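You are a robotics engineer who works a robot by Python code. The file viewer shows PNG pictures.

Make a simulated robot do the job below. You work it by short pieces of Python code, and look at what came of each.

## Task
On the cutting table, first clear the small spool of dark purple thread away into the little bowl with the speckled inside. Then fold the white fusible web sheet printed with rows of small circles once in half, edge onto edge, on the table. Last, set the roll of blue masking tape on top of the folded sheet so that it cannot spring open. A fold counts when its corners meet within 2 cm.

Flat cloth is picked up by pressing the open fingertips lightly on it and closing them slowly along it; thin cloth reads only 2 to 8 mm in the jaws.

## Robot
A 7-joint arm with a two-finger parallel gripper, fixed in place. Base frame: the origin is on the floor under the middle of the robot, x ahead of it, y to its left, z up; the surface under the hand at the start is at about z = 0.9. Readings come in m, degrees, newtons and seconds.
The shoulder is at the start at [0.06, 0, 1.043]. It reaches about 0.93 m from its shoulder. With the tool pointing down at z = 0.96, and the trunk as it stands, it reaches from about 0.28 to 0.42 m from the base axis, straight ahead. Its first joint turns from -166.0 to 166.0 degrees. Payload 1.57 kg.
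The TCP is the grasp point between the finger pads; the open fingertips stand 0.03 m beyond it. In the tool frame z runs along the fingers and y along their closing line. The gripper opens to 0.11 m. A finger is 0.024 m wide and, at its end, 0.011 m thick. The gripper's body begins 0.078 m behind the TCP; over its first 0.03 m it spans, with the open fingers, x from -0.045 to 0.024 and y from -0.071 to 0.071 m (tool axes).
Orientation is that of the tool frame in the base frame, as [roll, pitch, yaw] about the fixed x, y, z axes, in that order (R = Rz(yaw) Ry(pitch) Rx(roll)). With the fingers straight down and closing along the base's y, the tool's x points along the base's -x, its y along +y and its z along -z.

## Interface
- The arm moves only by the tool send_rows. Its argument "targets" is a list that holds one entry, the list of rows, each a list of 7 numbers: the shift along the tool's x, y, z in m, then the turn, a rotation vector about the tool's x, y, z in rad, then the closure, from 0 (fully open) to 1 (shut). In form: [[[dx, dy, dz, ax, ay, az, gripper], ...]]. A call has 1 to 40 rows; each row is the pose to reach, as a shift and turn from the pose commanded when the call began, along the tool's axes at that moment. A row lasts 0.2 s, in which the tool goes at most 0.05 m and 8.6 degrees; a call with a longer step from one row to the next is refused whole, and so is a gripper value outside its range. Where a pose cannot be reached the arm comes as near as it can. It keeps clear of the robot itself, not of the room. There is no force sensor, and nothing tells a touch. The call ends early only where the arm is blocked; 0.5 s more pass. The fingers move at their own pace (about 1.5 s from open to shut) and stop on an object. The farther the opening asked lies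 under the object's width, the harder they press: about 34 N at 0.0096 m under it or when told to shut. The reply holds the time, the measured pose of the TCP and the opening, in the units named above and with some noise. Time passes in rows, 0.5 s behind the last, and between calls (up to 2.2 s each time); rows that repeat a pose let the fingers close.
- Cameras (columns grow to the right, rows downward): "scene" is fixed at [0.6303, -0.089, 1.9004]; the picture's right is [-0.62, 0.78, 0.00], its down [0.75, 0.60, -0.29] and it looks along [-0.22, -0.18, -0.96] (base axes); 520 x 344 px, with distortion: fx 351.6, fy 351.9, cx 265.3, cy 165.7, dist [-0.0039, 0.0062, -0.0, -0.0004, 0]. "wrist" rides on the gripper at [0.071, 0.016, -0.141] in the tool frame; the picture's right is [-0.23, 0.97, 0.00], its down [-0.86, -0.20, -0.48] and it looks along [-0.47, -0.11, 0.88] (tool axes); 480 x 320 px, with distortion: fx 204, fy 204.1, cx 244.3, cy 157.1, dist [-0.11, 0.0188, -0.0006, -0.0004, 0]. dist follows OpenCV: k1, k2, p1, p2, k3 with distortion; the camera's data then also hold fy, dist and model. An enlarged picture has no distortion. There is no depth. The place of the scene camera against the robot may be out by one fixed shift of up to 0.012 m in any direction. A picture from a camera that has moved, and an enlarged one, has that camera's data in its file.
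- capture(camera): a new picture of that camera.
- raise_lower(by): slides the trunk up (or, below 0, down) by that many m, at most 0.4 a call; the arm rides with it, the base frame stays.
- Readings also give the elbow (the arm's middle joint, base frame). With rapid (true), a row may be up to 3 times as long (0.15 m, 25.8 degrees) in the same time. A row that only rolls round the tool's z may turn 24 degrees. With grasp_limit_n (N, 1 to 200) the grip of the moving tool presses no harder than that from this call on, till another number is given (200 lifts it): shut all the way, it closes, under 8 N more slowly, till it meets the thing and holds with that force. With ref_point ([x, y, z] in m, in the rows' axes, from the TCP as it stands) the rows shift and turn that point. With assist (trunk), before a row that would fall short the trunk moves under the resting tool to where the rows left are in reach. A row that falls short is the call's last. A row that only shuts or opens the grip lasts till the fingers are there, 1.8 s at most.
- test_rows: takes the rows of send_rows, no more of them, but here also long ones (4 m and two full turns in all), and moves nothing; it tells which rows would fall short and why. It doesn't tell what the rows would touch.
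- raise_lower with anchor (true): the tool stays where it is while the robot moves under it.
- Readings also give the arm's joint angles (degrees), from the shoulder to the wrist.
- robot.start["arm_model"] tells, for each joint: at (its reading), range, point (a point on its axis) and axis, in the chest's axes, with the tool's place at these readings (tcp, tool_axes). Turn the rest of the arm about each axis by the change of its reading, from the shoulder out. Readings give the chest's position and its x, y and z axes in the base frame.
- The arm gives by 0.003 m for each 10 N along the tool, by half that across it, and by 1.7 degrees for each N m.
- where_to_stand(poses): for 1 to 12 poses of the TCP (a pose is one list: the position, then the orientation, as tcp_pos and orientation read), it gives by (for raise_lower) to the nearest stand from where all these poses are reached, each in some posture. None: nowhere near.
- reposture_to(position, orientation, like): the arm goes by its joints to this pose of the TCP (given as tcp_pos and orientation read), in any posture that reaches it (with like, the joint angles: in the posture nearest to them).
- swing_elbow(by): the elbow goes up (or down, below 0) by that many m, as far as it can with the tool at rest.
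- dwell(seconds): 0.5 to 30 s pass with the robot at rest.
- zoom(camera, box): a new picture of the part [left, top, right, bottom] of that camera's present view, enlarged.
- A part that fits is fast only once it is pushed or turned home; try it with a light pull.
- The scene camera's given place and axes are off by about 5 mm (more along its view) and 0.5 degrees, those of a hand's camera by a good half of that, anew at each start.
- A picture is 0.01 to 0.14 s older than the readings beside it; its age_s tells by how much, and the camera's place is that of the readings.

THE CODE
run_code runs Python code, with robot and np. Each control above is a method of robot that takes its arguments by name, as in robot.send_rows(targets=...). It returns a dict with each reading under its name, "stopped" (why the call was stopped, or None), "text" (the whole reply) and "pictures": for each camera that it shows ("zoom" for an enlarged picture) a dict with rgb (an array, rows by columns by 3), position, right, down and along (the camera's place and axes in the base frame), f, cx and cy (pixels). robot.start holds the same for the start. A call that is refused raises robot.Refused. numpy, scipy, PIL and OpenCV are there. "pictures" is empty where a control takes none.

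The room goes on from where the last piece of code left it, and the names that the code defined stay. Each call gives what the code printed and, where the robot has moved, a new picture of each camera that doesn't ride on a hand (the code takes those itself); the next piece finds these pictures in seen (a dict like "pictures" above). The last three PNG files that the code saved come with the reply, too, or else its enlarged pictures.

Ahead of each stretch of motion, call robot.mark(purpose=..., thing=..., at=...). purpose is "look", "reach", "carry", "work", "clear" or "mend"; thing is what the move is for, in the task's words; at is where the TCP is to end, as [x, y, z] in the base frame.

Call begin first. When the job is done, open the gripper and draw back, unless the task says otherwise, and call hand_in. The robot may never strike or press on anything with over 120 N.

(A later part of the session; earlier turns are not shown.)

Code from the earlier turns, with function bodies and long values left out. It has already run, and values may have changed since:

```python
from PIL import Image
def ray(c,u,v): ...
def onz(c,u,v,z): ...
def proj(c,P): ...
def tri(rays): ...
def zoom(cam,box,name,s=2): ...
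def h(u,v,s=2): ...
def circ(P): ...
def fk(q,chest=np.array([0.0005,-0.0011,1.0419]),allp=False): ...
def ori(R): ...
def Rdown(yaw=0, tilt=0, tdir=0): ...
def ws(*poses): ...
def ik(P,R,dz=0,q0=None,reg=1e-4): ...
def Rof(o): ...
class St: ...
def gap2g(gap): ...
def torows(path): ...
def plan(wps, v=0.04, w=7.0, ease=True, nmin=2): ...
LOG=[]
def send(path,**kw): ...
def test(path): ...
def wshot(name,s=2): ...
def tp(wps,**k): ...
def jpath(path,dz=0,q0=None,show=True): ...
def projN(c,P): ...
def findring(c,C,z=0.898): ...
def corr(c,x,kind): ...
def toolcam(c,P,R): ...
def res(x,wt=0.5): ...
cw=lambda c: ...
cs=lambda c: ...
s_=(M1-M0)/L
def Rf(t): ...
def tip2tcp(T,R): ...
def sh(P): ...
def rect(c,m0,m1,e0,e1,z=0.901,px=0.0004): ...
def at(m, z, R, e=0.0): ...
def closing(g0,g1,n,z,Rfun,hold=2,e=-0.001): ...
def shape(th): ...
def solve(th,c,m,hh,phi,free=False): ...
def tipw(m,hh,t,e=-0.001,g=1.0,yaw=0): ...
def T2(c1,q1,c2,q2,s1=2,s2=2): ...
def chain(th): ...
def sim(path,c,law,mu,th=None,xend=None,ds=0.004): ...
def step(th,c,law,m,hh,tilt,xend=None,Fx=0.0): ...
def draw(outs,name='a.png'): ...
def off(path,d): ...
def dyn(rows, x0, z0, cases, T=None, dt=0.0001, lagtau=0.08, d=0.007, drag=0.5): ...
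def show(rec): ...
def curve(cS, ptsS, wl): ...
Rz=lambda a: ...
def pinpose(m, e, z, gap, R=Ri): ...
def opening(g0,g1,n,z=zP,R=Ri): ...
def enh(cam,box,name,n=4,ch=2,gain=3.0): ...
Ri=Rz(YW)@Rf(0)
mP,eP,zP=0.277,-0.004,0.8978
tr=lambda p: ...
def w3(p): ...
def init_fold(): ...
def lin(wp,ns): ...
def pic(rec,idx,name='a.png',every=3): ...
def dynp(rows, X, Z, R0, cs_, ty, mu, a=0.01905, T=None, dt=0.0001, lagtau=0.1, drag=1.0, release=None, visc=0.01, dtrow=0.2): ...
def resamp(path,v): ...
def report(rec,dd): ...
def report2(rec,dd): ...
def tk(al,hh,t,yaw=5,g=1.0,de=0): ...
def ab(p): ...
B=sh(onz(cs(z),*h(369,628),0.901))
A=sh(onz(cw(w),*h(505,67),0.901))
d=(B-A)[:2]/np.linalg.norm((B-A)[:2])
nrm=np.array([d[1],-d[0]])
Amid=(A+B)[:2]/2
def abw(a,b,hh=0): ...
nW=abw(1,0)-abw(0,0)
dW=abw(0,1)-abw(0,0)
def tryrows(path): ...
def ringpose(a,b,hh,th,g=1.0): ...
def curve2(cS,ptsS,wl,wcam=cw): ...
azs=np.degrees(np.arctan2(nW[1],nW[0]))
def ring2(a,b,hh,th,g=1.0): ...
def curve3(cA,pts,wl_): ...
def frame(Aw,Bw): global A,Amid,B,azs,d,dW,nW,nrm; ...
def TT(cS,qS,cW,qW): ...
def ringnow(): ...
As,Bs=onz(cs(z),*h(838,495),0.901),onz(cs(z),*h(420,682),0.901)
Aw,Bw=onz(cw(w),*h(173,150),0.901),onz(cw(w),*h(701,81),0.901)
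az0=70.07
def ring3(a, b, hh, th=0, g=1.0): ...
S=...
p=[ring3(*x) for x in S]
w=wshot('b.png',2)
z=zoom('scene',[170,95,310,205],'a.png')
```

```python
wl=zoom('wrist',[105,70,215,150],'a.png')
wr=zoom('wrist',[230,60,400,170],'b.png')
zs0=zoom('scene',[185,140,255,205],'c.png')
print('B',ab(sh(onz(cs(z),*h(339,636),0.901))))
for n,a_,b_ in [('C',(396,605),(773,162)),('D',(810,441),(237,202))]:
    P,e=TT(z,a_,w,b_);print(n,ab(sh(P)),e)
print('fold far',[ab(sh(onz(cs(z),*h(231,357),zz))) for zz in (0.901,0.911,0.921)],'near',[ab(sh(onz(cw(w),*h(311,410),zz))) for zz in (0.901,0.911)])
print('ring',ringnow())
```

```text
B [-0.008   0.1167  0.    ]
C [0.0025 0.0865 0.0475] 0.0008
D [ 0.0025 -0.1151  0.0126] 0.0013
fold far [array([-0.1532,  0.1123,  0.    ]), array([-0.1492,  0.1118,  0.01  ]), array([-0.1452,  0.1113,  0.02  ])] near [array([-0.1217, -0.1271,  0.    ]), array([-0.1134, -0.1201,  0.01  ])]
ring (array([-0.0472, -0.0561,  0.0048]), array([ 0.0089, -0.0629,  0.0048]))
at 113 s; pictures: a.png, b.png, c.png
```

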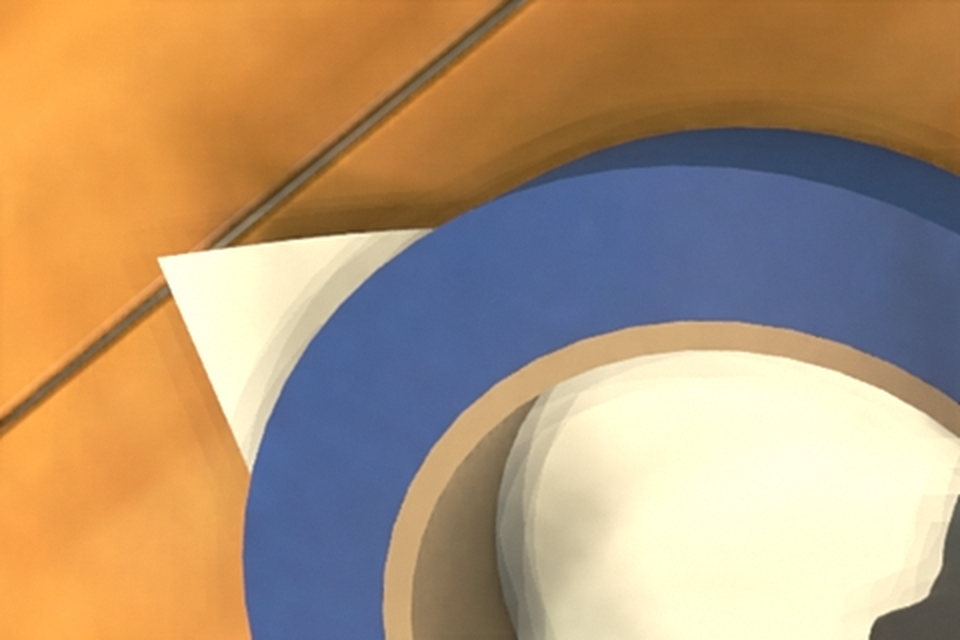

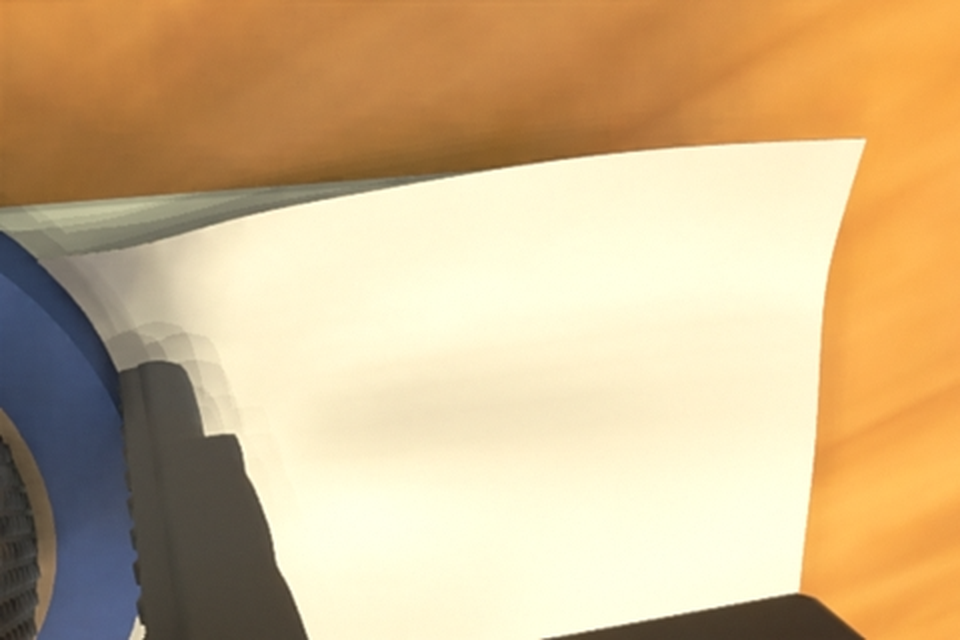

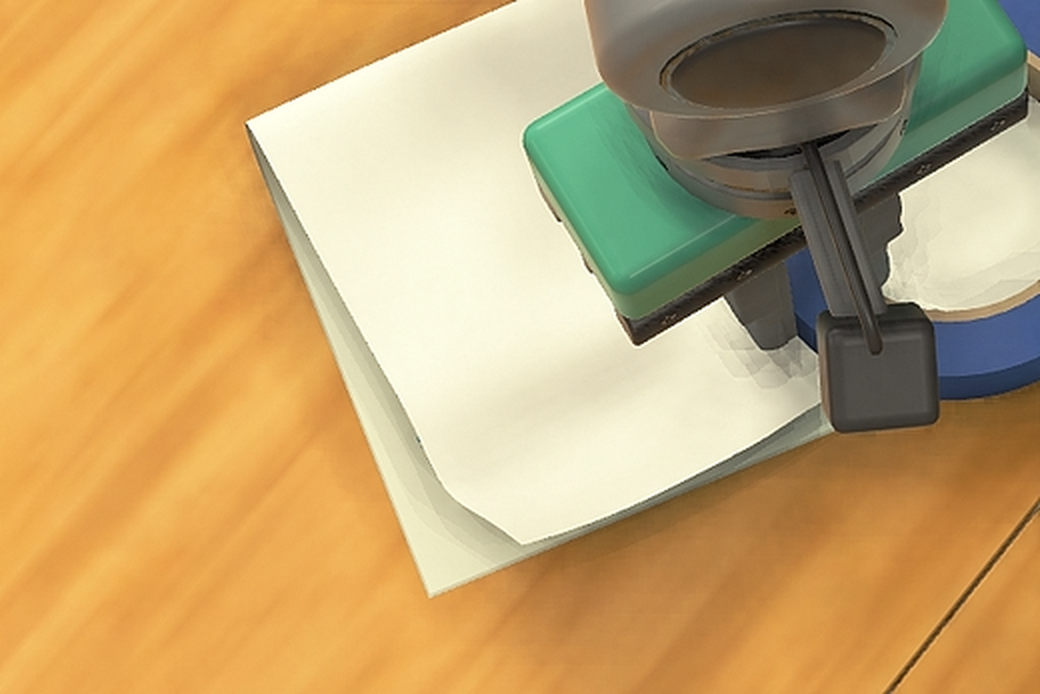

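```python
import time
from scipy.optimize import minimize
aa=0.01905;NE,NM=13,17
vid=lambda i,j:i*NE+j   # i: row from the curled edge, j: column from the near side
def mesh(pattern):
    T=[]
    for i in range(NM-1):
        for j in range(NE-1):
            a_,b_,c_,d_=vid(i,j),vid(i+1,j),vid(i+1,j+1),vid(i,j+1)
            if pattern==0 or (pattern==2 and (i+j)%2==0): T+=[(a_,b_,c_),(a_,c_,d_)]
            else: T+=[(a_,b_,d_),(b_,c_,d_)]
    E={}
    for t in T:
        for k in range(3): E.setdefault(tuple(sorted((t[k],t[(k+1)%3]))),[]).append((t[k],t[(k+1)%3],t[(k+2)%3]))
    Ed=np.array(list(E));Hh=np.array([(v[0][0],v[0][1],v[0][2],v[1][2]) for v in E.values() if len(v)==2])
    U=np.array([(i*aa,(j-6)*aa) for i in range(NM) for j in range(NE)])
    L0=np.linalg.norm(U[Ed[:,0]]-U[Ed[:,1]],axis=1);W=(np.linalg.norm(U[Hh[:,0]]-U[Hh[:,1]],axis=1)/aa)**2
    M=np.zeros(len(U));np.add.at(M,np.array(T).ravel(),aa*aa/6)
    return dict(T=np.array(T),E=Ed,H=Hh,U=U,L0=L0,W=W,M=M)
def crs(a,b): return np.stack([a[:,1]*b[:,2]-a[:,2]*b[:,1],a[:,2]*b[:,0]-a[:,0]*b[:,2],a[:,0]*b[:,1]-a[:,1]*b[:,0]],1)
def dih(X,Hh):
    x0,x1,x2,x3=(X[Hh[:,k]] for k in range(4));e=x1-x0;le=np.linalg.norm(e,axis=1)
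    n1=crs(e,x2-x0);n2=crs(x3-x0,e);q1=(n1*n1).sum(1);q2=(n2*n2).sum(1)
    th=np.arctan2((crs(n1,n2)*e).sum(1)/le,(n1*n2).sum(1))
    g2=-n1*(le/q1)[:,None];g3=-n2*(le/q2)[:,None]
    t2=(((x2-x0)*e).sum(1)/le**2)[:,None];t3=(((x3-x0)*e).sum(1)/le**2)[:,None]
    return th,np.stack([-(1-t2)*g2-(1-t3)*g3,-t2*g2-t3*g3,g2,g3],1)
ms=mesh(2);X=np.c_[ms['U'],np.zeros(NE*NM)]+np.random.randn(NE*NM,3)*0.002
th,g=dih(X,ms['H']);dX=np.random.randn(*X.shape)*1e-7
print(np.abs((dih(X+dX,ms['H'])[0]-th)-(g*dX[ms['H']]).sum((1,2))).max(),np.abs((g*dX[ms['H']]).sum((1,2))).max())
X=np.c_[ms['U'],np.abs(ms['U'][:,0]-2*aa)*0.3];th,g=dih(X,ms['H']);print(th[np.abs(th)>0.1][:3])
```

```text
7.936744275303335e-10 4.970269508847122e-05
[-0.5829 -0.5829 -0.5829]
at 113 s; pictures: none, as the robot has not moved
```

```python
def rest(ms,r2=55,r1n=45,r1c=-45,r1f=0,r8=-130):
    Hh=ms['H'];i0,j0=np.divmod(Hh[:,0],NE);i1,j1=np.divmod(Hh[:,1],NE);jm=(j0+j1)/2;R=np.zeros(len(Hh))
    R[(i0==8)&(i1==8)]=r8;R[(i0==2)&(i1==2)]=r2
    k=(i0==1)&(i1==1);R[k&(jm<4)&(jm>1)]=r1n;R[k&(jm>4)&(jm<8)]=r1c;R[k&(jm>8)]=r1f
    return np.radians(R)
def statics(ms,R0,flip,ring=None,c=0.035,ks=100,X0=None,it=4000):
    N=NE*NM;I=np.arange(N)//NE;sg=-1 if flip else 1;R0=R0*sg
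    Kv=np.where(I<8)[0];Fv=(16-I[Kv])*NE+Kv%NE;up,lo=(Fv,Kv) if flip else (Kv,Fv)
    if X0 is None:
        X0=np.c_[-np.minimum(I,16-I)*aa,ms['U'][:,1],np.zeros(N)];X0[up,2]=0.004;X0[I==8,2]=0.002
    E_,H_,L0,W,M=ms['E'],ms['H'],ms['L0'],ms['W'],ms['M'];kc=20.;c3=c**3
    cov=np.zeros(N,bool)
    if ring is not None:
        rr=np.hypot(-np.minimum(I,16-I)*aa-ring[0],ms['U'][:,1]-ring[1]);cov[up]=(rr[up]<0.060)&(rr[up]>0.034)
    pin=np.array([vid(12,6),vid(12,7)]) if not flip else np.array([vid(5,6),vid(5,7)]);Xp=X0[pin].copy()
    def f(x):
        X=x.reshape(-1,3)*0.01;G=np.zeros_like(X)
        e=X[E_[:,0]]-X[E_[:,1]];l=np.linalg.norm(e,axis=1);s=l-L0;En=0.5*ks*(s*s).sum();ge=(ks*s/l)[:,None]*e
        th,g=dih(X,H_);dt=(th-R0+np.pi)%(2*np.pi)-np.pi;En+=0.5*c3*(W*dt*dt).sum();gb=g*(c3*W*dt)[:,None,None]
        for k in range(3): G[:,k]=np.bincount(E_[:,0],ge[:,k],N)-np.bincount(E_[:,1],ge[:,k],N)+np.bincount(H_.ravel(),gb[:,:,k].ravel(),N)
        En+=(M*X[:,2]).sum();G[:,2]+=M
        p_=np.minimum(X[:,2],0);En+=0.5*kc*(p_*p_).sum();G[:,2]+=kc*p_
        p_=np.minimum(X[up,2]-X[lo,2]-0.002,0);En+=0.5*kc*(p_*p_).sum();G[up,2]+=kc*p_;G[lo,2]-=kc*p_
        p_=np.maximum(X[:,2]-0.0025,0)*cov;En+=0.5*kc*(p_*p_).sum();G[:,2]+=kc*p_
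        p_=X[pin,:2]-Xp[:,:2];En+=0.5*(p_*p_).sum();G[pin,:2]+=p_
        return En*1e4,G.ravel()*100
    s=minimize(f,X0.ravel()*100,jac=True,method='L-BFGS-B',options=dict(maxiter=it,maxfun=it*2,maxcor=20,ftol=1e-13,gtol=1e-6))
    return s.x.reshape(-1,3)*0.01,s
def corners(X):
    dD=X[vid(0,0)]-X[vid(16,0)];dC=X[vid(0,12)]-X[vid(16,12)]
    return 'D %s %.3f  C %s %.3f'%(np.round(dD,3),np.linalg.norm(dD),np.round(dC,3),np.linalg.norm(dC))
t0=time.time()
for pat in (0,2):
    ms=mesh(pat);R0=rest(ms)
    for ring in (None,(-0.047,-0.056),(-0.035,-0.005)):
        X,s=statics(ms,R0,False,ring,ks=30,it=3000);print(pat,ring,corners(X),s.nit,round(time.time()-t0))
```

```text
0 None D [-0.012 -0.001  0.028] 0.031  C [-0.004 -0.001  0.019] 0.020 1878 1
0 (-0.047, -0.056) D [-0.001 -0.     0.007] 0.007  C [-0.001 -0.001  0.009] 0.009 1180 2
0 (-0.035, -0.005) D [-0.003 -0.     0.015] 0.016  C [-0.    -0.001  0.003] 0.003 1518 4
2 None D [-0.009  0.     0.025] 0.027  C [-0.006 -0.     0.021] 0.022 1277 5
2 (-0.047, -0.056) D [-0.     0.     0.003] 0.003  C [-0.002 -0.     0.014] 0.014 1018 6
2 (-0.035, -0.005) D [-0.001  0.     0.01 ] 0.010  C [-0.001 -0.     0.008] 0.008 1104 6
at 113 s; pictures: none, as the robot has not moved
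```

```python
p=plan([ring3(-0.05,-0.057,0.035),ring3(-0.075,-0.055,0.055),ring3(-0.113,-0.052,0.04)],v=0.025,w=6)
test(p)
robot.mark(purpose='mend',thing='roll of blue masking tape',at=[float(x) for x in ring3(-0.113,-0.052,0.003)[0]])
r=send(p)
w=wshot('b.png',2)
z=zoom('scene',[170,95,310,205],'a.png')
wl=zoom('wrist',[90,0,300,120],'c.png')
```

```text
7 every row is in reach
t 115.3 tcp [0.405, -0.3686, 0.9777] err mm [0.1 0.2 0. ] rot err [-0.1  0.  -0.2] gap 0.0176 stopped None q [46.8, 9.0, 37.2, 72.9, 0.1, 60.9, 63.1] trunk [-0.539, 0.051]
at 115 s; pictures: scene, b.png, a.png, c.png
```

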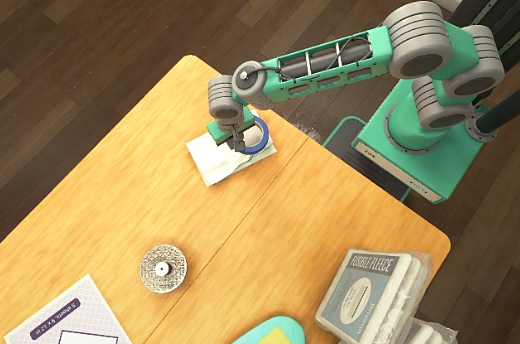

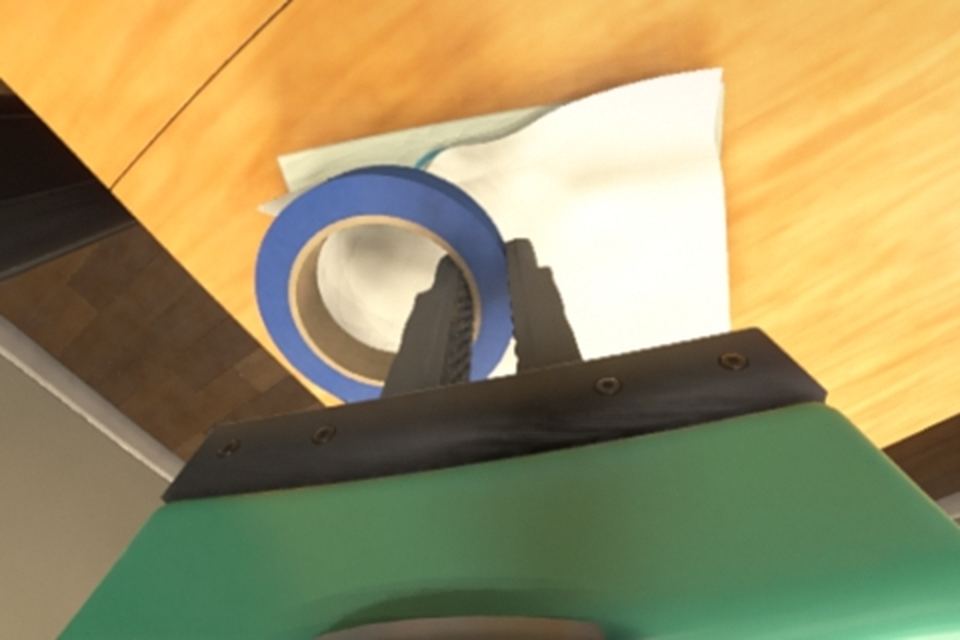

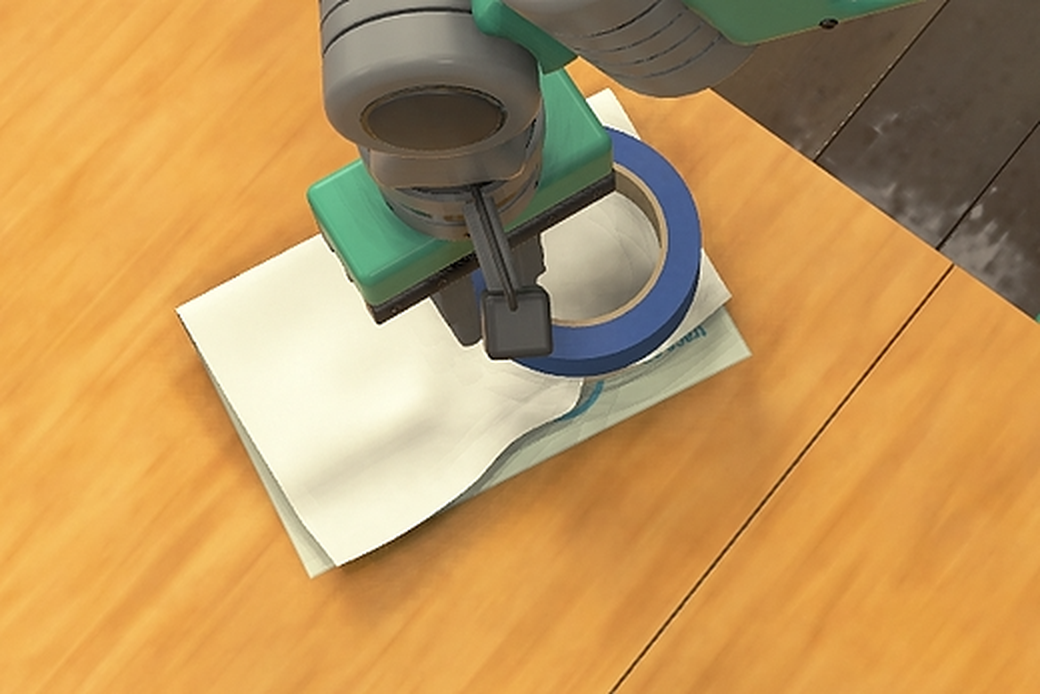

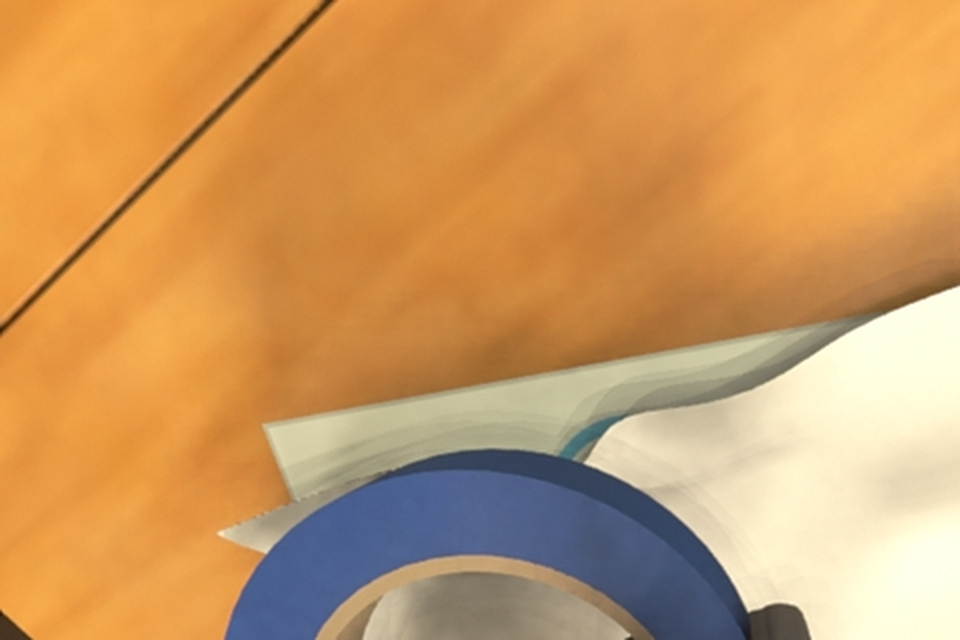

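```python
As,Bs=onz(cs(z),*h(752,355),0.901),onz(cs(z),*h(311,578),0.901)
Aw,Bw=onz(cw(w),*h(278,156),0.901),onz(cw(w),*h(724,82),0.901)
print(ab(sh(As)),ab(sh(Aw)),ab(sh(Bs)),ab(sh(Bw)))
frame((As+Aw)/2,Bs)
for n,a_,b_ in [('C',(337,567),(722,68)),('D',(732,297),(257,209))]:
    P,e=TT(z,a_,w,b_);print(n,ab(sh(P)),e)
print('ring',ringnow())
wk=zoom('wrist',[195,45,285,105],'a.png')
zk=zoom('scene',[212,142,262,182],'b.png')
def enh2(c,name,lo,hi,ch=None):
    im=c['rgb'].astype(float);im=im.mean(2) if ch is None else im[:,:,ch]
    Image.fromarray(np.clip((im-lo)/(hi-lo)*255,0,255).astype(np.uint8)).resize((im.shape[1]*2,im.shape[0]*2),Image.BICUBIC).save(name)
enh2(zk,'c.png',180,255)
```

```text
[-0.0515 -0.1113  0.    ] [-0.0472 -0.1122  0.    ] [-0.0384  0.1181  0.    ] [-0.0359  0.1155  0.    ]
A [ 0.1516 -0.0863  0.901 ] B [0.1113 0.1403 0.901 ] len 0.23013644827511676 azs 65.75121706316926
C [0.0079 0.1011 0.0211] 0.0012
D [-0.0171 -0.1108  0.0441] 0.0011
ring (array([-0.0661, -0.0585,  0.04  ]), array([-0.0098, -0.0626,  0.0399]))
at 115 s; pictures: a.png, b.png, c.png
```

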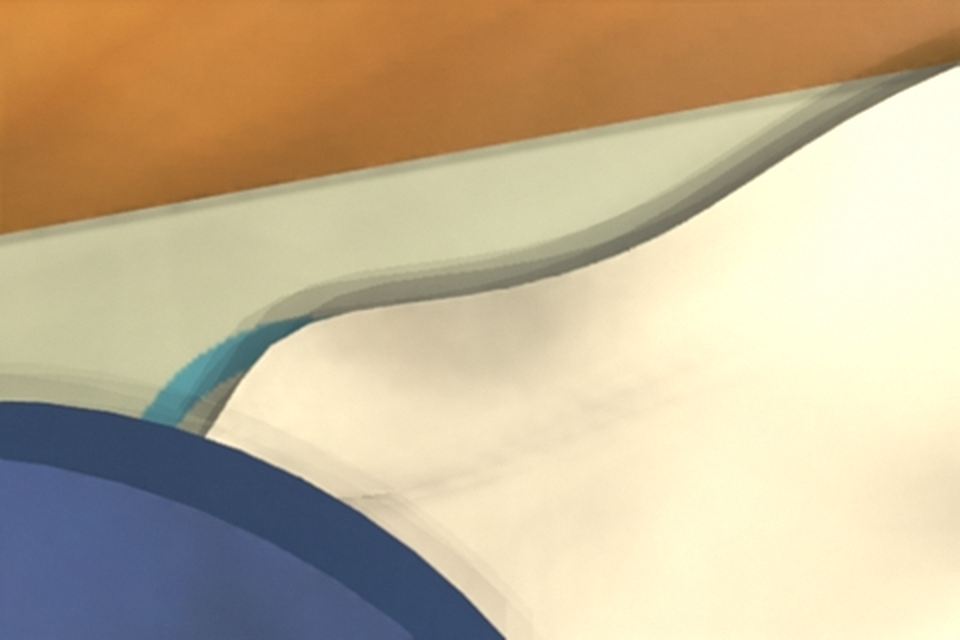

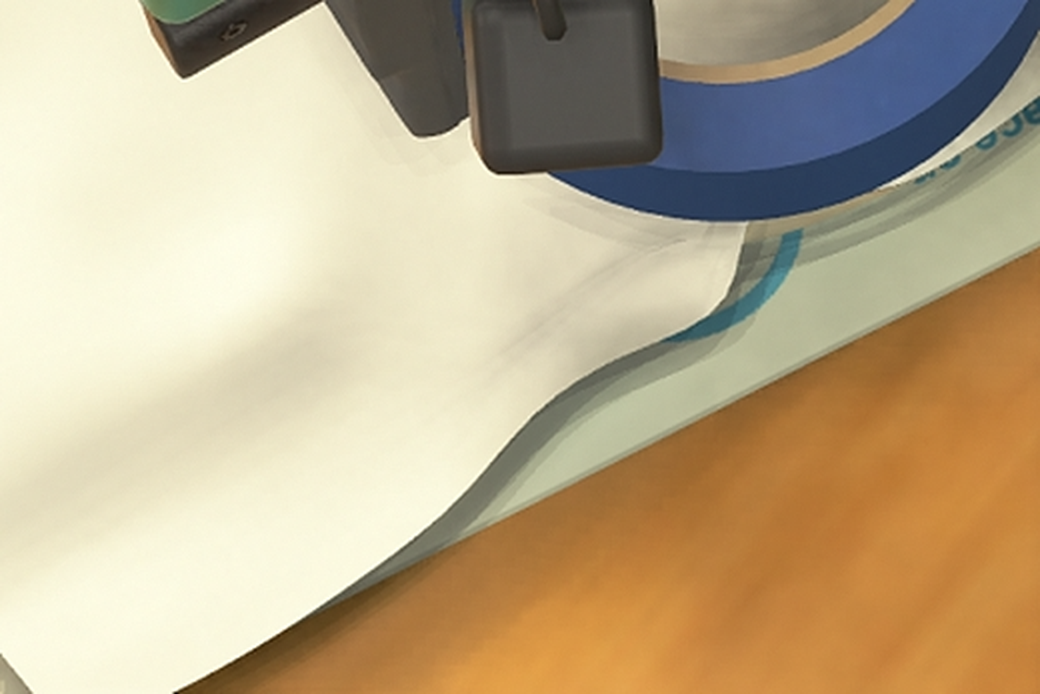

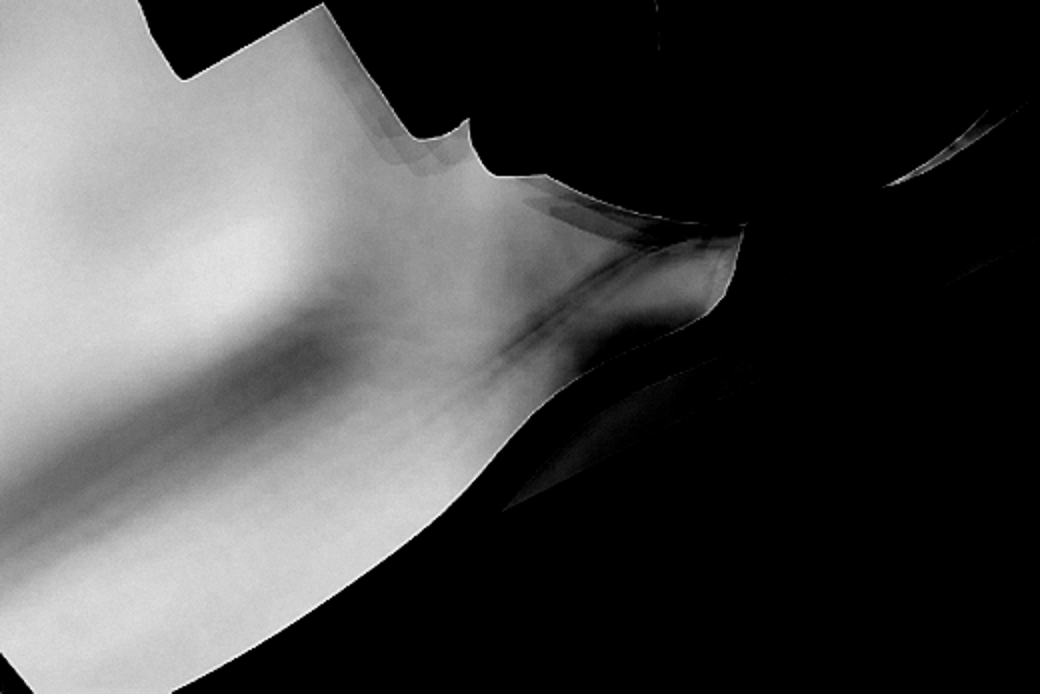

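```python
for r_ in LOG:
    R=Rof(r_['orientation']);P=np.array(r_['tcp_pos']);tip=P+0.03*R[:,2]
    print(r_['clock'],np.round(sh(tip),4),'gap',r_['finger_gap'],'z.s',round(float(np.degrees(np.arcsin(R[:,2]@s_))),1),'y',np.round(R[:,1],2))
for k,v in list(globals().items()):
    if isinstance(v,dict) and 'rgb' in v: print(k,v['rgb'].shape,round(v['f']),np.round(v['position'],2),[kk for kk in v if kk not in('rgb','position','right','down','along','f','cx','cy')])
import os;print(sorted(os.listdir('.')))
```

```text
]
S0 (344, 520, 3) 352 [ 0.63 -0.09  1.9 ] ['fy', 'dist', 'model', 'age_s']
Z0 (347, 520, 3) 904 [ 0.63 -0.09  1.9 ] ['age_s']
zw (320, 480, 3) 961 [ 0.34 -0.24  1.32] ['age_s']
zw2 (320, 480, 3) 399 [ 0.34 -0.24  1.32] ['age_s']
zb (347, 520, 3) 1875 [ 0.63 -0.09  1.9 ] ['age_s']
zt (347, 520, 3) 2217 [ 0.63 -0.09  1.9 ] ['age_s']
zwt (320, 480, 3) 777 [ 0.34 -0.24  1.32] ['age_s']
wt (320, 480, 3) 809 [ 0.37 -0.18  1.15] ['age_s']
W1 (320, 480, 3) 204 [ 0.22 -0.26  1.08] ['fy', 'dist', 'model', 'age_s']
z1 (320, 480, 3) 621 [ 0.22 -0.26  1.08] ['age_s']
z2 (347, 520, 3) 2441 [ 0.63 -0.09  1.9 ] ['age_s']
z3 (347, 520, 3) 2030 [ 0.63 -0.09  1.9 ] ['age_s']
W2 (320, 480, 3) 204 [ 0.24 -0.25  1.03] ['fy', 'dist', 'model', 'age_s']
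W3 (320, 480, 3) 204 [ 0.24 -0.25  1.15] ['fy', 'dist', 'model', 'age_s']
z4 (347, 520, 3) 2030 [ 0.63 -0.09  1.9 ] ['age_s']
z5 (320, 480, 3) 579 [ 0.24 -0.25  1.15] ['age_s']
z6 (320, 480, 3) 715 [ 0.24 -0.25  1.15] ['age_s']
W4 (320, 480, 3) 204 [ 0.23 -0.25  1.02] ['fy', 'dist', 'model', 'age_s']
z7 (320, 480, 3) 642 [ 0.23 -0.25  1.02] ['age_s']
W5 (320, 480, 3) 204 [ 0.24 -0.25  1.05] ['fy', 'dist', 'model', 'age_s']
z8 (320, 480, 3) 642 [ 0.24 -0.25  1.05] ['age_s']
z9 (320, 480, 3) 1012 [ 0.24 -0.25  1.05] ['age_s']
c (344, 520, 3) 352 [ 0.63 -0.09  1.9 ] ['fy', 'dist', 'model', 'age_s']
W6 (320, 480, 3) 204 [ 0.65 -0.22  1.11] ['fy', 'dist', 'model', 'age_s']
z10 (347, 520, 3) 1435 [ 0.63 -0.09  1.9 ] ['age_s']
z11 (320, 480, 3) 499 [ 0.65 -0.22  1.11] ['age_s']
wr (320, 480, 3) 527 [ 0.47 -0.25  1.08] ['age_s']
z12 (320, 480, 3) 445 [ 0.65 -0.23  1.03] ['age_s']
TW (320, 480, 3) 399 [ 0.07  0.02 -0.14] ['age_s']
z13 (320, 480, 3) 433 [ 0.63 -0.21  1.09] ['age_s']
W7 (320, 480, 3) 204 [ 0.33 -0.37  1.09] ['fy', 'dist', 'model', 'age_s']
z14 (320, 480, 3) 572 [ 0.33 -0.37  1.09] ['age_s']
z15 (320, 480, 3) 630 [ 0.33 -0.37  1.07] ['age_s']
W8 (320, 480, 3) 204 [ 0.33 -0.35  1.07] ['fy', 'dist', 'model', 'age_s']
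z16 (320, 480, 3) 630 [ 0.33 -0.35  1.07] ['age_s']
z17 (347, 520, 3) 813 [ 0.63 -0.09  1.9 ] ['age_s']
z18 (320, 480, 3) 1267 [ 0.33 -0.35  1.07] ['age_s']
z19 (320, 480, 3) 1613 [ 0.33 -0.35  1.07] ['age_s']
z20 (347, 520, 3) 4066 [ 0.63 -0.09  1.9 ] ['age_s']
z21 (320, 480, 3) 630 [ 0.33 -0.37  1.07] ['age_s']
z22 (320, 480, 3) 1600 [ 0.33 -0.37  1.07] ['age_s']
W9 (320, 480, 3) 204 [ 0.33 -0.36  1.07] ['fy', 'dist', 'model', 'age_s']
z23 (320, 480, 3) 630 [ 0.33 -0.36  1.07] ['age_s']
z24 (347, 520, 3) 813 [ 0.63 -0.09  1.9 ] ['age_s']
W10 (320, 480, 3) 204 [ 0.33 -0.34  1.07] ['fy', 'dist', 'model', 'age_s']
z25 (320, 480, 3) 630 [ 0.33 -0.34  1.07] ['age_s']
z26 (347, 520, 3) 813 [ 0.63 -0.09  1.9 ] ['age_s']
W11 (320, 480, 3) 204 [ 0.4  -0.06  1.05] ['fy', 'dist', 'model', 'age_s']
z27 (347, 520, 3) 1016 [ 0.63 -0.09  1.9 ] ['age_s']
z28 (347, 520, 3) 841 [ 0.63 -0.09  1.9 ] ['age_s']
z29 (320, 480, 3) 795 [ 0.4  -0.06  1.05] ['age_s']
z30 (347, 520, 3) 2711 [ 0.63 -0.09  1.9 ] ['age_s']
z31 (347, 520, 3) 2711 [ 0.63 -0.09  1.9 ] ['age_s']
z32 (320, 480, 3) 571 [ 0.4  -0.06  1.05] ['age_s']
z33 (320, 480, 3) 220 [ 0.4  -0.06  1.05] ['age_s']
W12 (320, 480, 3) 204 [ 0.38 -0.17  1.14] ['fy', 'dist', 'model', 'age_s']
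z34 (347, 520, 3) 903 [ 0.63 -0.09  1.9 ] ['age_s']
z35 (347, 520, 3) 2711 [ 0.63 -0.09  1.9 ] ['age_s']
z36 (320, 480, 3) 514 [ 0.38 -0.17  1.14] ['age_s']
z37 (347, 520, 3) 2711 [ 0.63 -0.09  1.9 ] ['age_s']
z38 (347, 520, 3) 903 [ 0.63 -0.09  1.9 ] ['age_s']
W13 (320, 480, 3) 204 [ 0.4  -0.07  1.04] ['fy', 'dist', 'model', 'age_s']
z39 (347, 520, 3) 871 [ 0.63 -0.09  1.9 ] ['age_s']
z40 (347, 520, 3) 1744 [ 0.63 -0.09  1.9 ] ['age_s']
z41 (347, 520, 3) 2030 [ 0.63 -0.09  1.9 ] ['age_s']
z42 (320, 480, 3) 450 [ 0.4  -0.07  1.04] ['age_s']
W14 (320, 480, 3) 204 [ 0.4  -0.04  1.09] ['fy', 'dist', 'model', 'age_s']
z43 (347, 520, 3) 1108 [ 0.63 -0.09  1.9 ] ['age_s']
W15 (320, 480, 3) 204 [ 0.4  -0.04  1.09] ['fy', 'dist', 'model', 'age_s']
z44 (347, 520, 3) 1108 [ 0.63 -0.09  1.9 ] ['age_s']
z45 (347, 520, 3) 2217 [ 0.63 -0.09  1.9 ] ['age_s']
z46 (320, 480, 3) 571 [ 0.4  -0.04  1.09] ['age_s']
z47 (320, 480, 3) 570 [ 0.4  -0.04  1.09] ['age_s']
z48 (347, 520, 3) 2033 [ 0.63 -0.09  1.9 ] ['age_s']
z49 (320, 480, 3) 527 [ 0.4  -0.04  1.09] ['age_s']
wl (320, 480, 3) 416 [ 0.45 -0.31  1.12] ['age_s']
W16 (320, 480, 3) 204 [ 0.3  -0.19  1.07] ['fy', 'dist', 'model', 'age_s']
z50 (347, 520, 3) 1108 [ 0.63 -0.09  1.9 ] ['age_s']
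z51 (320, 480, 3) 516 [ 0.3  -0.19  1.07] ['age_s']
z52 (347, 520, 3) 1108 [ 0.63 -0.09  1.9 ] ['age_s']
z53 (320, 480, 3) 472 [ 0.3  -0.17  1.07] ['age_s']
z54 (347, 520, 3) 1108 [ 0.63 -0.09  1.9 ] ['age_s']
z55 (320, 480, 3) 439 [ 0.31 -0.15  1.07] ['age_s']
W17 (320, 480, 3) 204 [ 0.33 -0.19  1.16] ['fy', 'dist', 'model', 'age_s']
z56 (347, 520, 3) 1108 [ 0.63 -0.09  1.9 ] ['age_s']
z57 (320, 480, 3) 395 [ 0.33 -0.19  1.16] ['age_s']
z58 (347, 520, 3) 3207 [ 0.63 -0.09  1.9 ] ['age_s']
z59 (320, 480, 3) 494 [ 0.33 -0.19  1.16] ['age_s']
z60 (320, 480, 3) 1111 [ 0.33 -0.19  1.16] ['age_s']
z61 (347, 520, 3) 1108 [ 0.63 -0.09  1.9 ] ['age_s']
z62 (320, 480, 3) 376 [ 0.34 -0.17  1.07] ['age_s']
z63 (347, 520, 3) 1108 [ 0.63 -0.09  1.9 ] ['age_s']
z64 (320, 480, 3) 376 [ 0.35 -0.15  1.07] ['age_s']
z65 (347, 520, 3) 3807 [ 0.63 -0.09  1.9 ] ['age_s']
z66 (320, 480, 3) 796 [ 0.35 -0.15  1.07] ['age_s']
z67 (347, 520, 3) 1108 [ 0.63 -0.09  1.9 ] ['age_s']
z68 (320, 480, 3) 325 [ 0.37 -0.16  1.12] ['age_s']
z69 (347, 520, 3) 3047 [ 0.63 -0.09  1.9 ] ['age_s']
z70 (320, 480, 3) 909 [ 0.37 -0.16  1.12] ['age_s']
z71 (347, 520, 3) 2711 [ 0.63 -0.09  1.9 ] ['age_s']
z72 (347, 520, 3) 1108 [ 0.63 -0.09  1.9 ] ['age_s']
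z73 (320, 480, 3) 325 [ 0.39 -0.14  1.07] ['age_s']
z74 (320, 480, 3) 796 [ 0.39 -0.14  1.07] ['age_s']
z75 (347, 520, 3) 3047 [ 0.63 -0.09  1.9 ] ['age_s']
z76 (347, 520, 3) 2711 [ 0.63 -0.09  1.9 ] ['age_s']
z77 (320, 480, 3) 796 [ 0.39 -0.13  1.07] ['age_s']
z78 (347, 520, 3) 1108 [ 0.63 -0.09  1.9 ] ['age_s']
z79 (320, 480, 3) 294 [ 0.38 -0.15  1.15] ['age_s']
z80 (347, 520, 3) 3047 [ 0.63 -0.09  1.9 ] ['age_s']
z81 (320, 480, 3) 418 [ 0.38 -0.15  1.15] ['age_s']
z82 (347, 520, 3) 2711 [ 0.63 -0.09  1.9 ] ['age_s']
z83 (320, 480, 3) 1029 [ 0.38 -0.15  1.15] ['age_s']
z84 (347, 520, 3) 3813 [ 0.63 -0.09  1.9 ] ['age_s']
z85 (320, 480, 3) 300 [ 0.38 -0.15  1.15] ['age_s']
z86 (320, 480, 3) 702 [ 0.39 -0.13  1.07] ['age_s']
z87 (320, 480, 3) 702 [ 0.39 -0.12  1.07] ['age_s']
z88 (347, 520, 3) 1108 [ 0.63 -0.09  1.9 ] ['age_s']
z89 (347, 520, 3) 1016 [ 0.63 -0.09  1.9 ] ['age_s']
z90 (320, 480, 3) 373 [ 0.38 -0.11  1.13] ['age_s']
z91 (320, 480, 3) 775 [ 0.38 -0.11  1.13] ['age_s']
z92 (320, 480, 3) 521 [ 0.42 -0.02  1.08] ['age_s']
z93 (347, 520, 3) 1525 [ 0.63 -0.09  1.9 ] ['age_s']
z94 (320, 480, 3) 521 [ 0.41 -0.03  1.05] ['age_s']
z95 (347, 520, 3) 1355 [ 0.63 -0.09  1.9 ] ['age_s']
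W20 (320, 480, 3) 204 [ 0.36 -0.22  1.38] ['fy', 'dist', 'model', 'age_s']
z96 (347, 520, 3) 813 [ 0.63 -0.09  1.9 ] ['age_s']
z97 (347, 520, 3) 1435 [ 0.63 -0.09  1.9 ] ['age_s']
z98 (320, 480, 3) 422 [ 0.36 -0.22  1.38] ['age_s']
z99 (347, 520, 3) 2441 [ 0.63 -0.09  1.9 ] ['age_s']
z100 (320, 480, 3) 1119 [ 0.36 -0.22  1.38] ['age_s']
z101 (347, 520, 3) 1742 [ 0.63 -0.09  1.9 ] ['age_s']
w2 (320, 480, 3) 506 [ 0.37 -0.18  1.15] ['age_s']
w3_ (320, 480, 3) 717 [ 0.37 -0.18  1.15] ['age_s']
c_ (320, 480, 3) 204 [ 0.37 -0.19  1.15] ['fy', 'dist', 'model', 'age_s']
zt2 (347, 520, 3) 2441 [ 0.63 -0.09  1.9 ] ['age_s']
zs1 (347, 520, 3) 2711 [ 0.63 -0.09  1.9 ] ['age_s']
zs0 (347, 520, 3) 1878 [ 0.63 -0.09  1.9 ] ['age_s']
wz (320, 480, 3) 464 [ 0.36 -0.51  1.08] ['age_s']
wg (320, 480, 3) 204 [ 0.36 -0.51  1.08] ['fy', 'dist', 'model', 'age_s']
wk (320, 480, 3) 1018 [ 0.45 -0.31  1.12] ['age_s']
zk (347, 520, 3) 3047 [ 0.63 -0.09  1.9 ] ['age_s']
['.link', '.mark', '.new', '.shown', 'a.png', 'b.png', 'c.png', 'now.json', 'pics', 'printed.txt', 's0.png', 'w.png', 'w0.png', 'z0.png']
at 115 s; pictures: none, as the robot has not moved
```

```python
from PIL import ImageDraw
for r_ in LOG:
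    if 55<r_['clock']<95:
        R=Rof(r_['orientation']);P=np.array(r_['tcp_pos']);tip=P+0.03*R[:,2]
        print(r_['clock'],np.round(sh(tip),4),'gap',r_['finger_gap'],'z.s',round(float(np.degrees(np.arcsin(R[:,2]@s_))),1),'y',np.round(R[:,1],2))
print(Ri,mP,eP,zP)
def sheetof(names,out,cols=3):
    rows=(len(names)+cols-1)//cols;im=Image.new('RGB',(480*cols,320*rows))
    for i,n in enumerate(names):
        t=Image.fromarray(globals()[n]['rgb']).resize((480,320));ImageDraw.Draw(t).text((4,4),n,fill=(255,0,0));im.paste(t,(480*(i%cols),320*(i//cols)))
    im.save(out)
sheetof(['z44','z45','z46','z51','z53','z55','z56','z57','z58'],'a.png')
sheetof(['z59','z60','z62','z64','z65','z66','z67','z68','z70'],'b.png')
sheetof(['z73','z74','z77','z78','z81','z83','z86','z87','z91'],'c.png')
```

```text
56.7 [ 0.2214 -0.0719  0.9032] gap 0.0277 z.s 2.8 y [0.32 0.95 0.05]
59.7 [ 0.2443 -0.0705  0.9019] gap 0.0693 z.s 1.6 y [0.32 0.95 0.03]
61.6 [ 0.2044 -0.0376  0.9837] gap 0.0698 z.s 0.4 y [0.32 0.95 0.01]
64.0 [ 0.2353 -0.0389  0.9016] gap 0.0001 z.s 4.3 y [0.32 0.94 0.07]
67.0 [ 0.256  -0.0363  0.9037] gap 0.0441 z.s 3.5 y [0.32 0.95 0.06]
68.7 [ 0.2491 -0.0092  0.9458] gap 0.0447 z.s 3.9 y [0.32 0.95 0.07]
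74.2 [0.2686 0.008  0.9031] gap 0.0454 z.s 2.4 y [0.32 0.95 0.04]
76.5 [0.2757 0.007  0.9003] gap 0.062 z.s 0.4 y [0.32 0.95 0.01]
78.2 [ 0.2518 -0.0021  0.9739] gap 0.0619 z.s 0.7 y [0.32 0.95 0.01]
80.8 [ 0.2782 -0.0033  0.9014] gap 0.0 z.s -0.1 y [ 0.32  0.95 -0.  ]
82.7 [ 0.2863 -0.0022  0.901 ] gap 0.0194 z.s 0.1 y [0.32 0.95 0.  ]
84.3 [ 0.2905 -0.0099  0.9629] gap 0.0206 z.s 0.2 y [0.32 0.95 0.  ]
86.2 [0.3154 0.0024 0.9364] gap 0.0206 z.s -28.0 y [ 0.22  0.86 -0.47]
89.1 [0.3013 0.003  0.9094] gap 0.0017 z.s -28.0 y [ 0.22  0.86 -0.47]
92.8 [ 0.1742 -0.0098  1.2087] gap 0.0017 z.s -0.1 y [ 0.41  0.91 -0.  ]
[[-0.9474  0.32    0.    ]
 [ 0.32    0.9474  0.    ]
 [ 0.      0.     -1.    ]] 0.277 -0.004 0.8978
at 115 s; pictures: a.png, b.png, c.png
```

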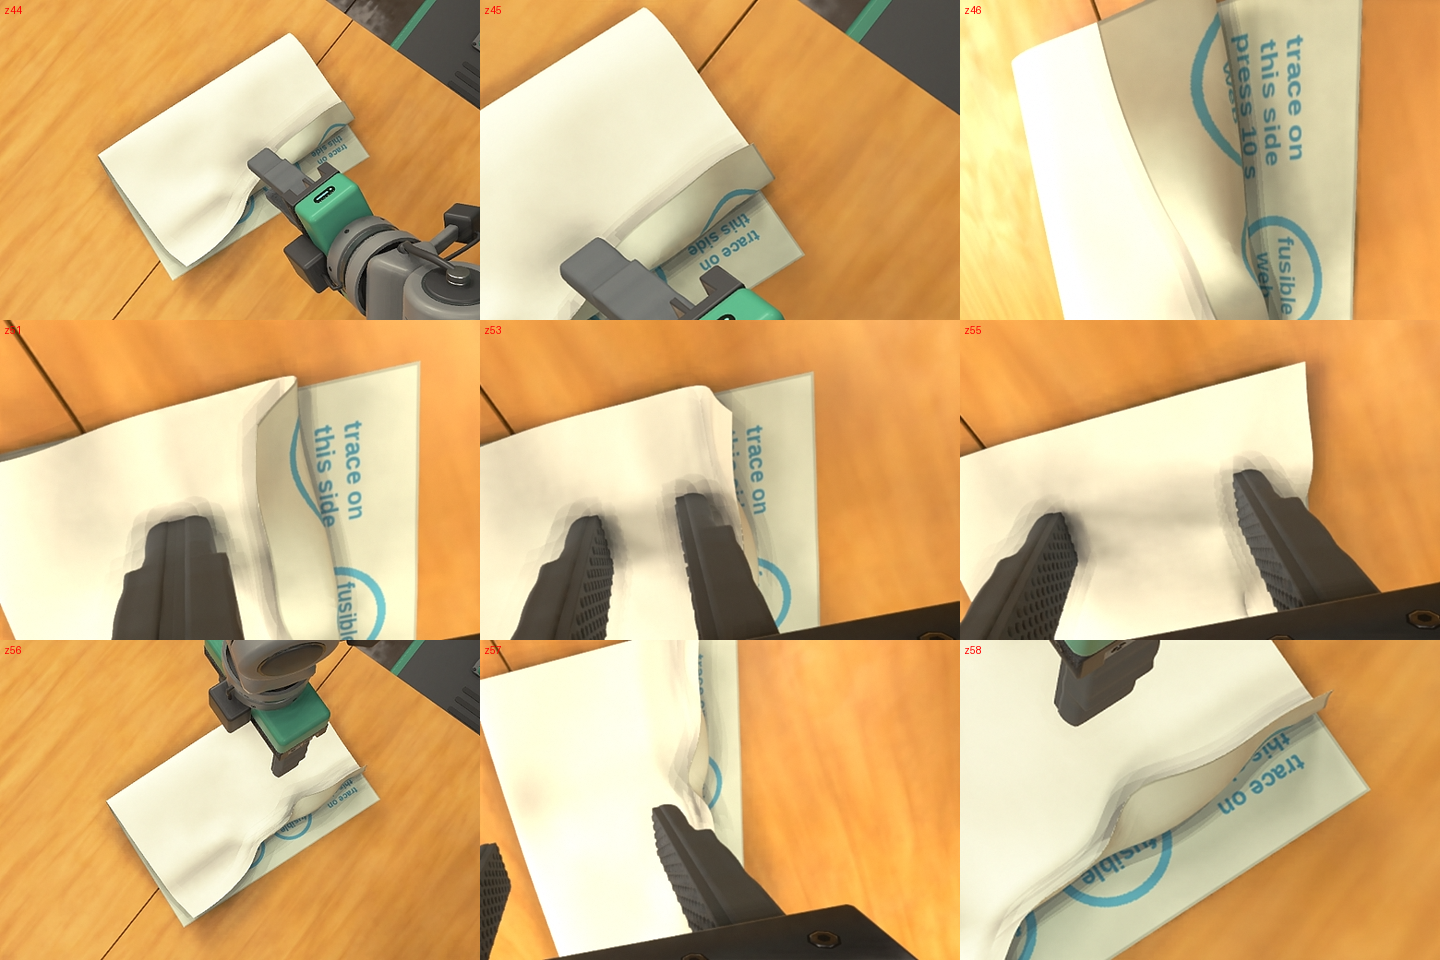

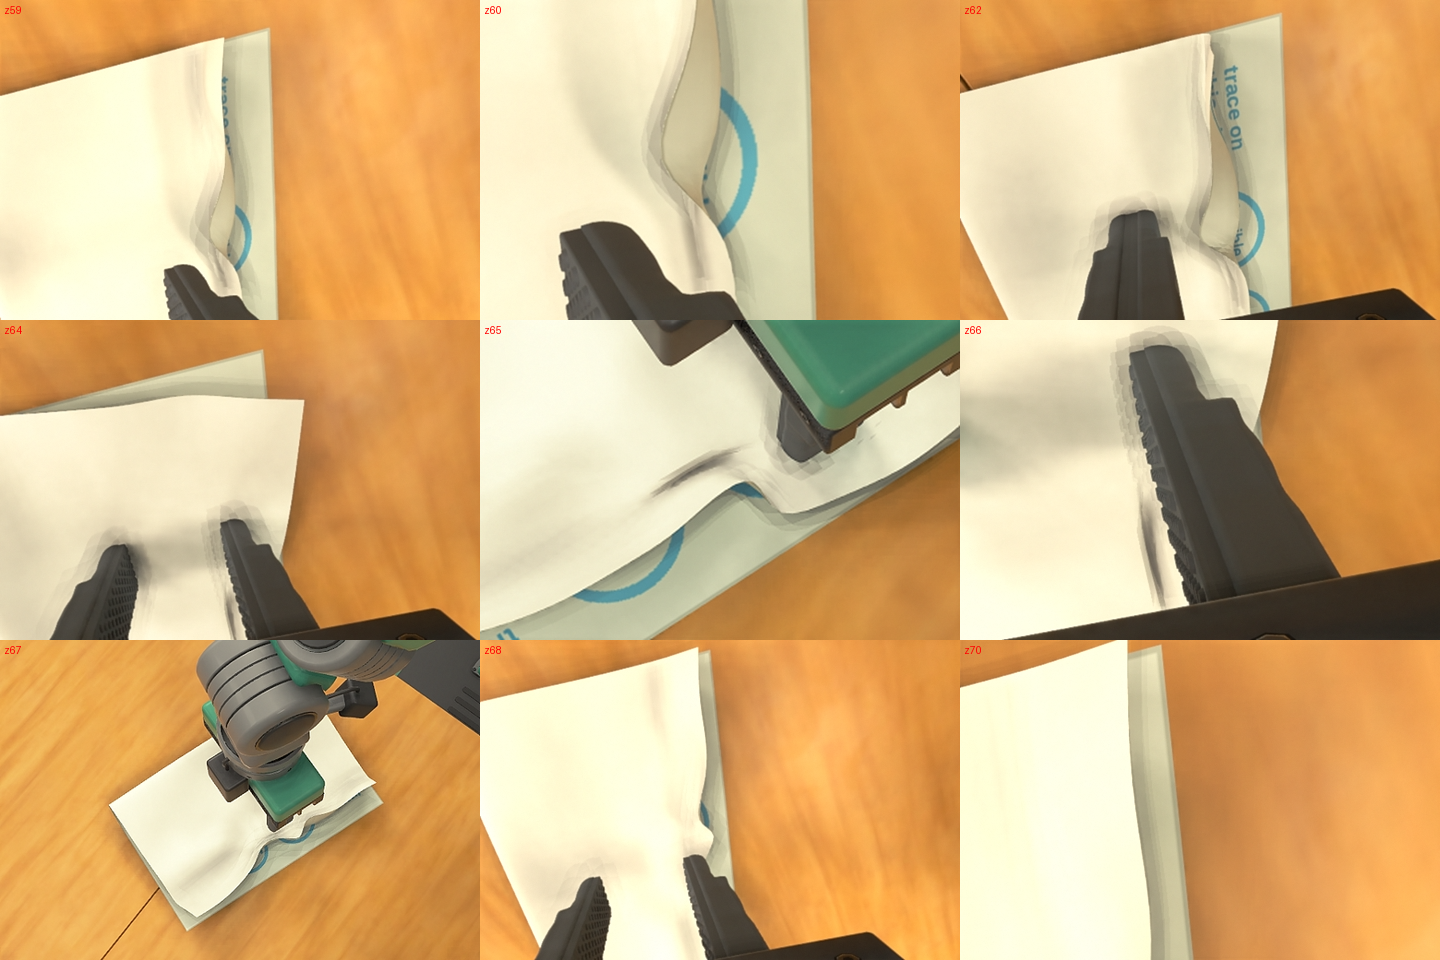

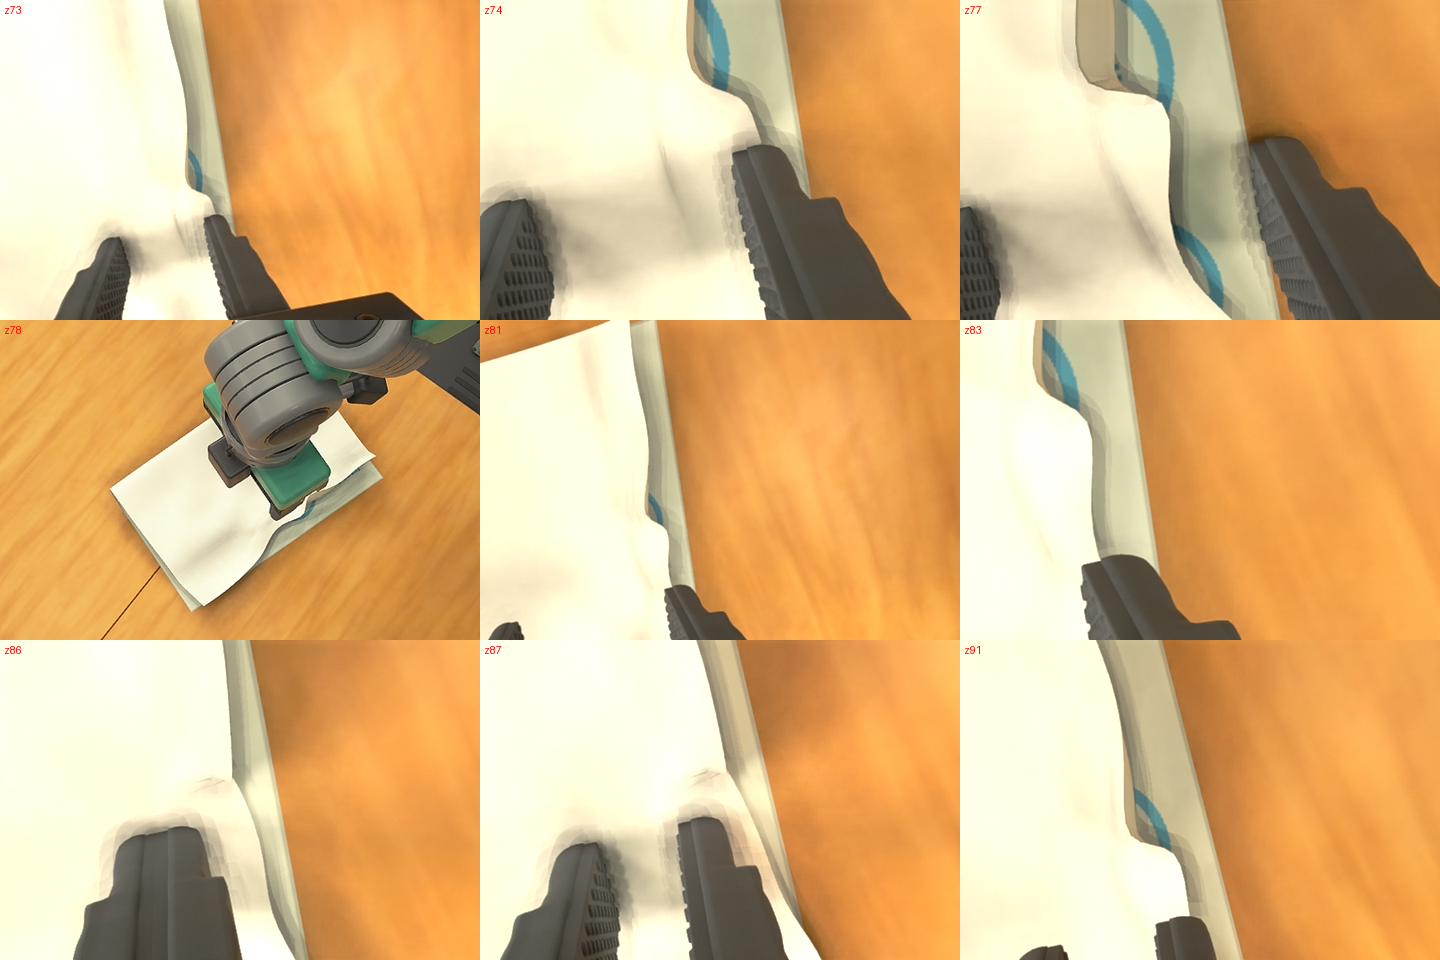

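```python
for q in [(270,345),(210,432),(320,315),(500,288),(650,240)]:
    print(q,[ab(sh(onz(cw(wk),*h(*q),zz))) for zz in (0.91,0.92,0.93)])
curve2(zk,[(745,228),(730,285),(705,315),(620,357),(540,408)],[(wk,[(190,465),(210,432),(240,380),(270,345),(320,315),(500,288),(650,240),(800,150)])])
p=plan([ring3(-0.066,-0.058,0.066),ring3(-0.10,-0.055,0.066),ring3(-0.119,-0.053,0.04),ring3(-0.119,-0.053,0.003)],v=0.025,w=6)
g=gap2g(0.04);Pd,Rd,_=p[-1]
p+=[(Pd,Rd,1.0),(Pd,Rd,g)]
test(p)
robot.mark(purpose='mend',thing='roll of blue masking tape',at=[float(x) for x in Pd])
r=send(p)
w=wshot('b.png',2)
z=zoom('scene',[170,95,310,205],'a.png')
wl=zoom('wrist',[90,0,300,120],'c.png')
```

```text
(270, 345) [array([-0.0111, -0.0303,  0.009 ]), array([-0.0101, -0.0289,  0.019 ]), array([-0.0092, -0.0274,  0.029 ])]
(210, 432) [array([-0.0179, -0.0378,  0.009 ]), array([-0.0167, -0.036 ,  0.019 ]), array([-0.0154, -0.0342,  0.029 ])]
(320, 315) [array([-0.0092, -0.0251,  0.009 ]), array([-0.0083, -0.0239,  0.019 ]), array([-0.0075, -0.0227,  0.029 ])]
(500, 288) [array([-0.0095, -0.0078,  0.009 ]), array([-0.0086, -0.0074,  0.019 ]), array([-0.0078, -0.007 ,  0.029 ])]
(650, 240) [array([-0.0076,  0.0067,  0.009 ]), array([-0.0068,  0.0064,  0.019 ]), array([-0.006 ,  0.0061,  0.029 ])]
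(745, 228) [-0.0158 -0.034   0.0393] 0.0
(730, 285) [-0.0096 -0.0279  0.0344] 0.0
(705, 315) [-0.0071 -0.022   0.0339] 0.0
(620, 357) [-0.0074 -0.0064  0.0329] 0.0
(540, 408) [-0.004   0.0094  0.0382] 0.0
10 every row is in reach
t 118.1 tcp [0.3873, -0.4172, 0.9422] err mm [-1.   1.8  1.5] rot err [-0.1  0.  -0.1] gap 0.0404 stopped None q [51.9, 17.2, 36.5, 67.3, 0.1, 59.0, 58.1] trunk [-0.539, 0.051]
at 119 s; pictures: scene, b.png, a.png, c.png
```

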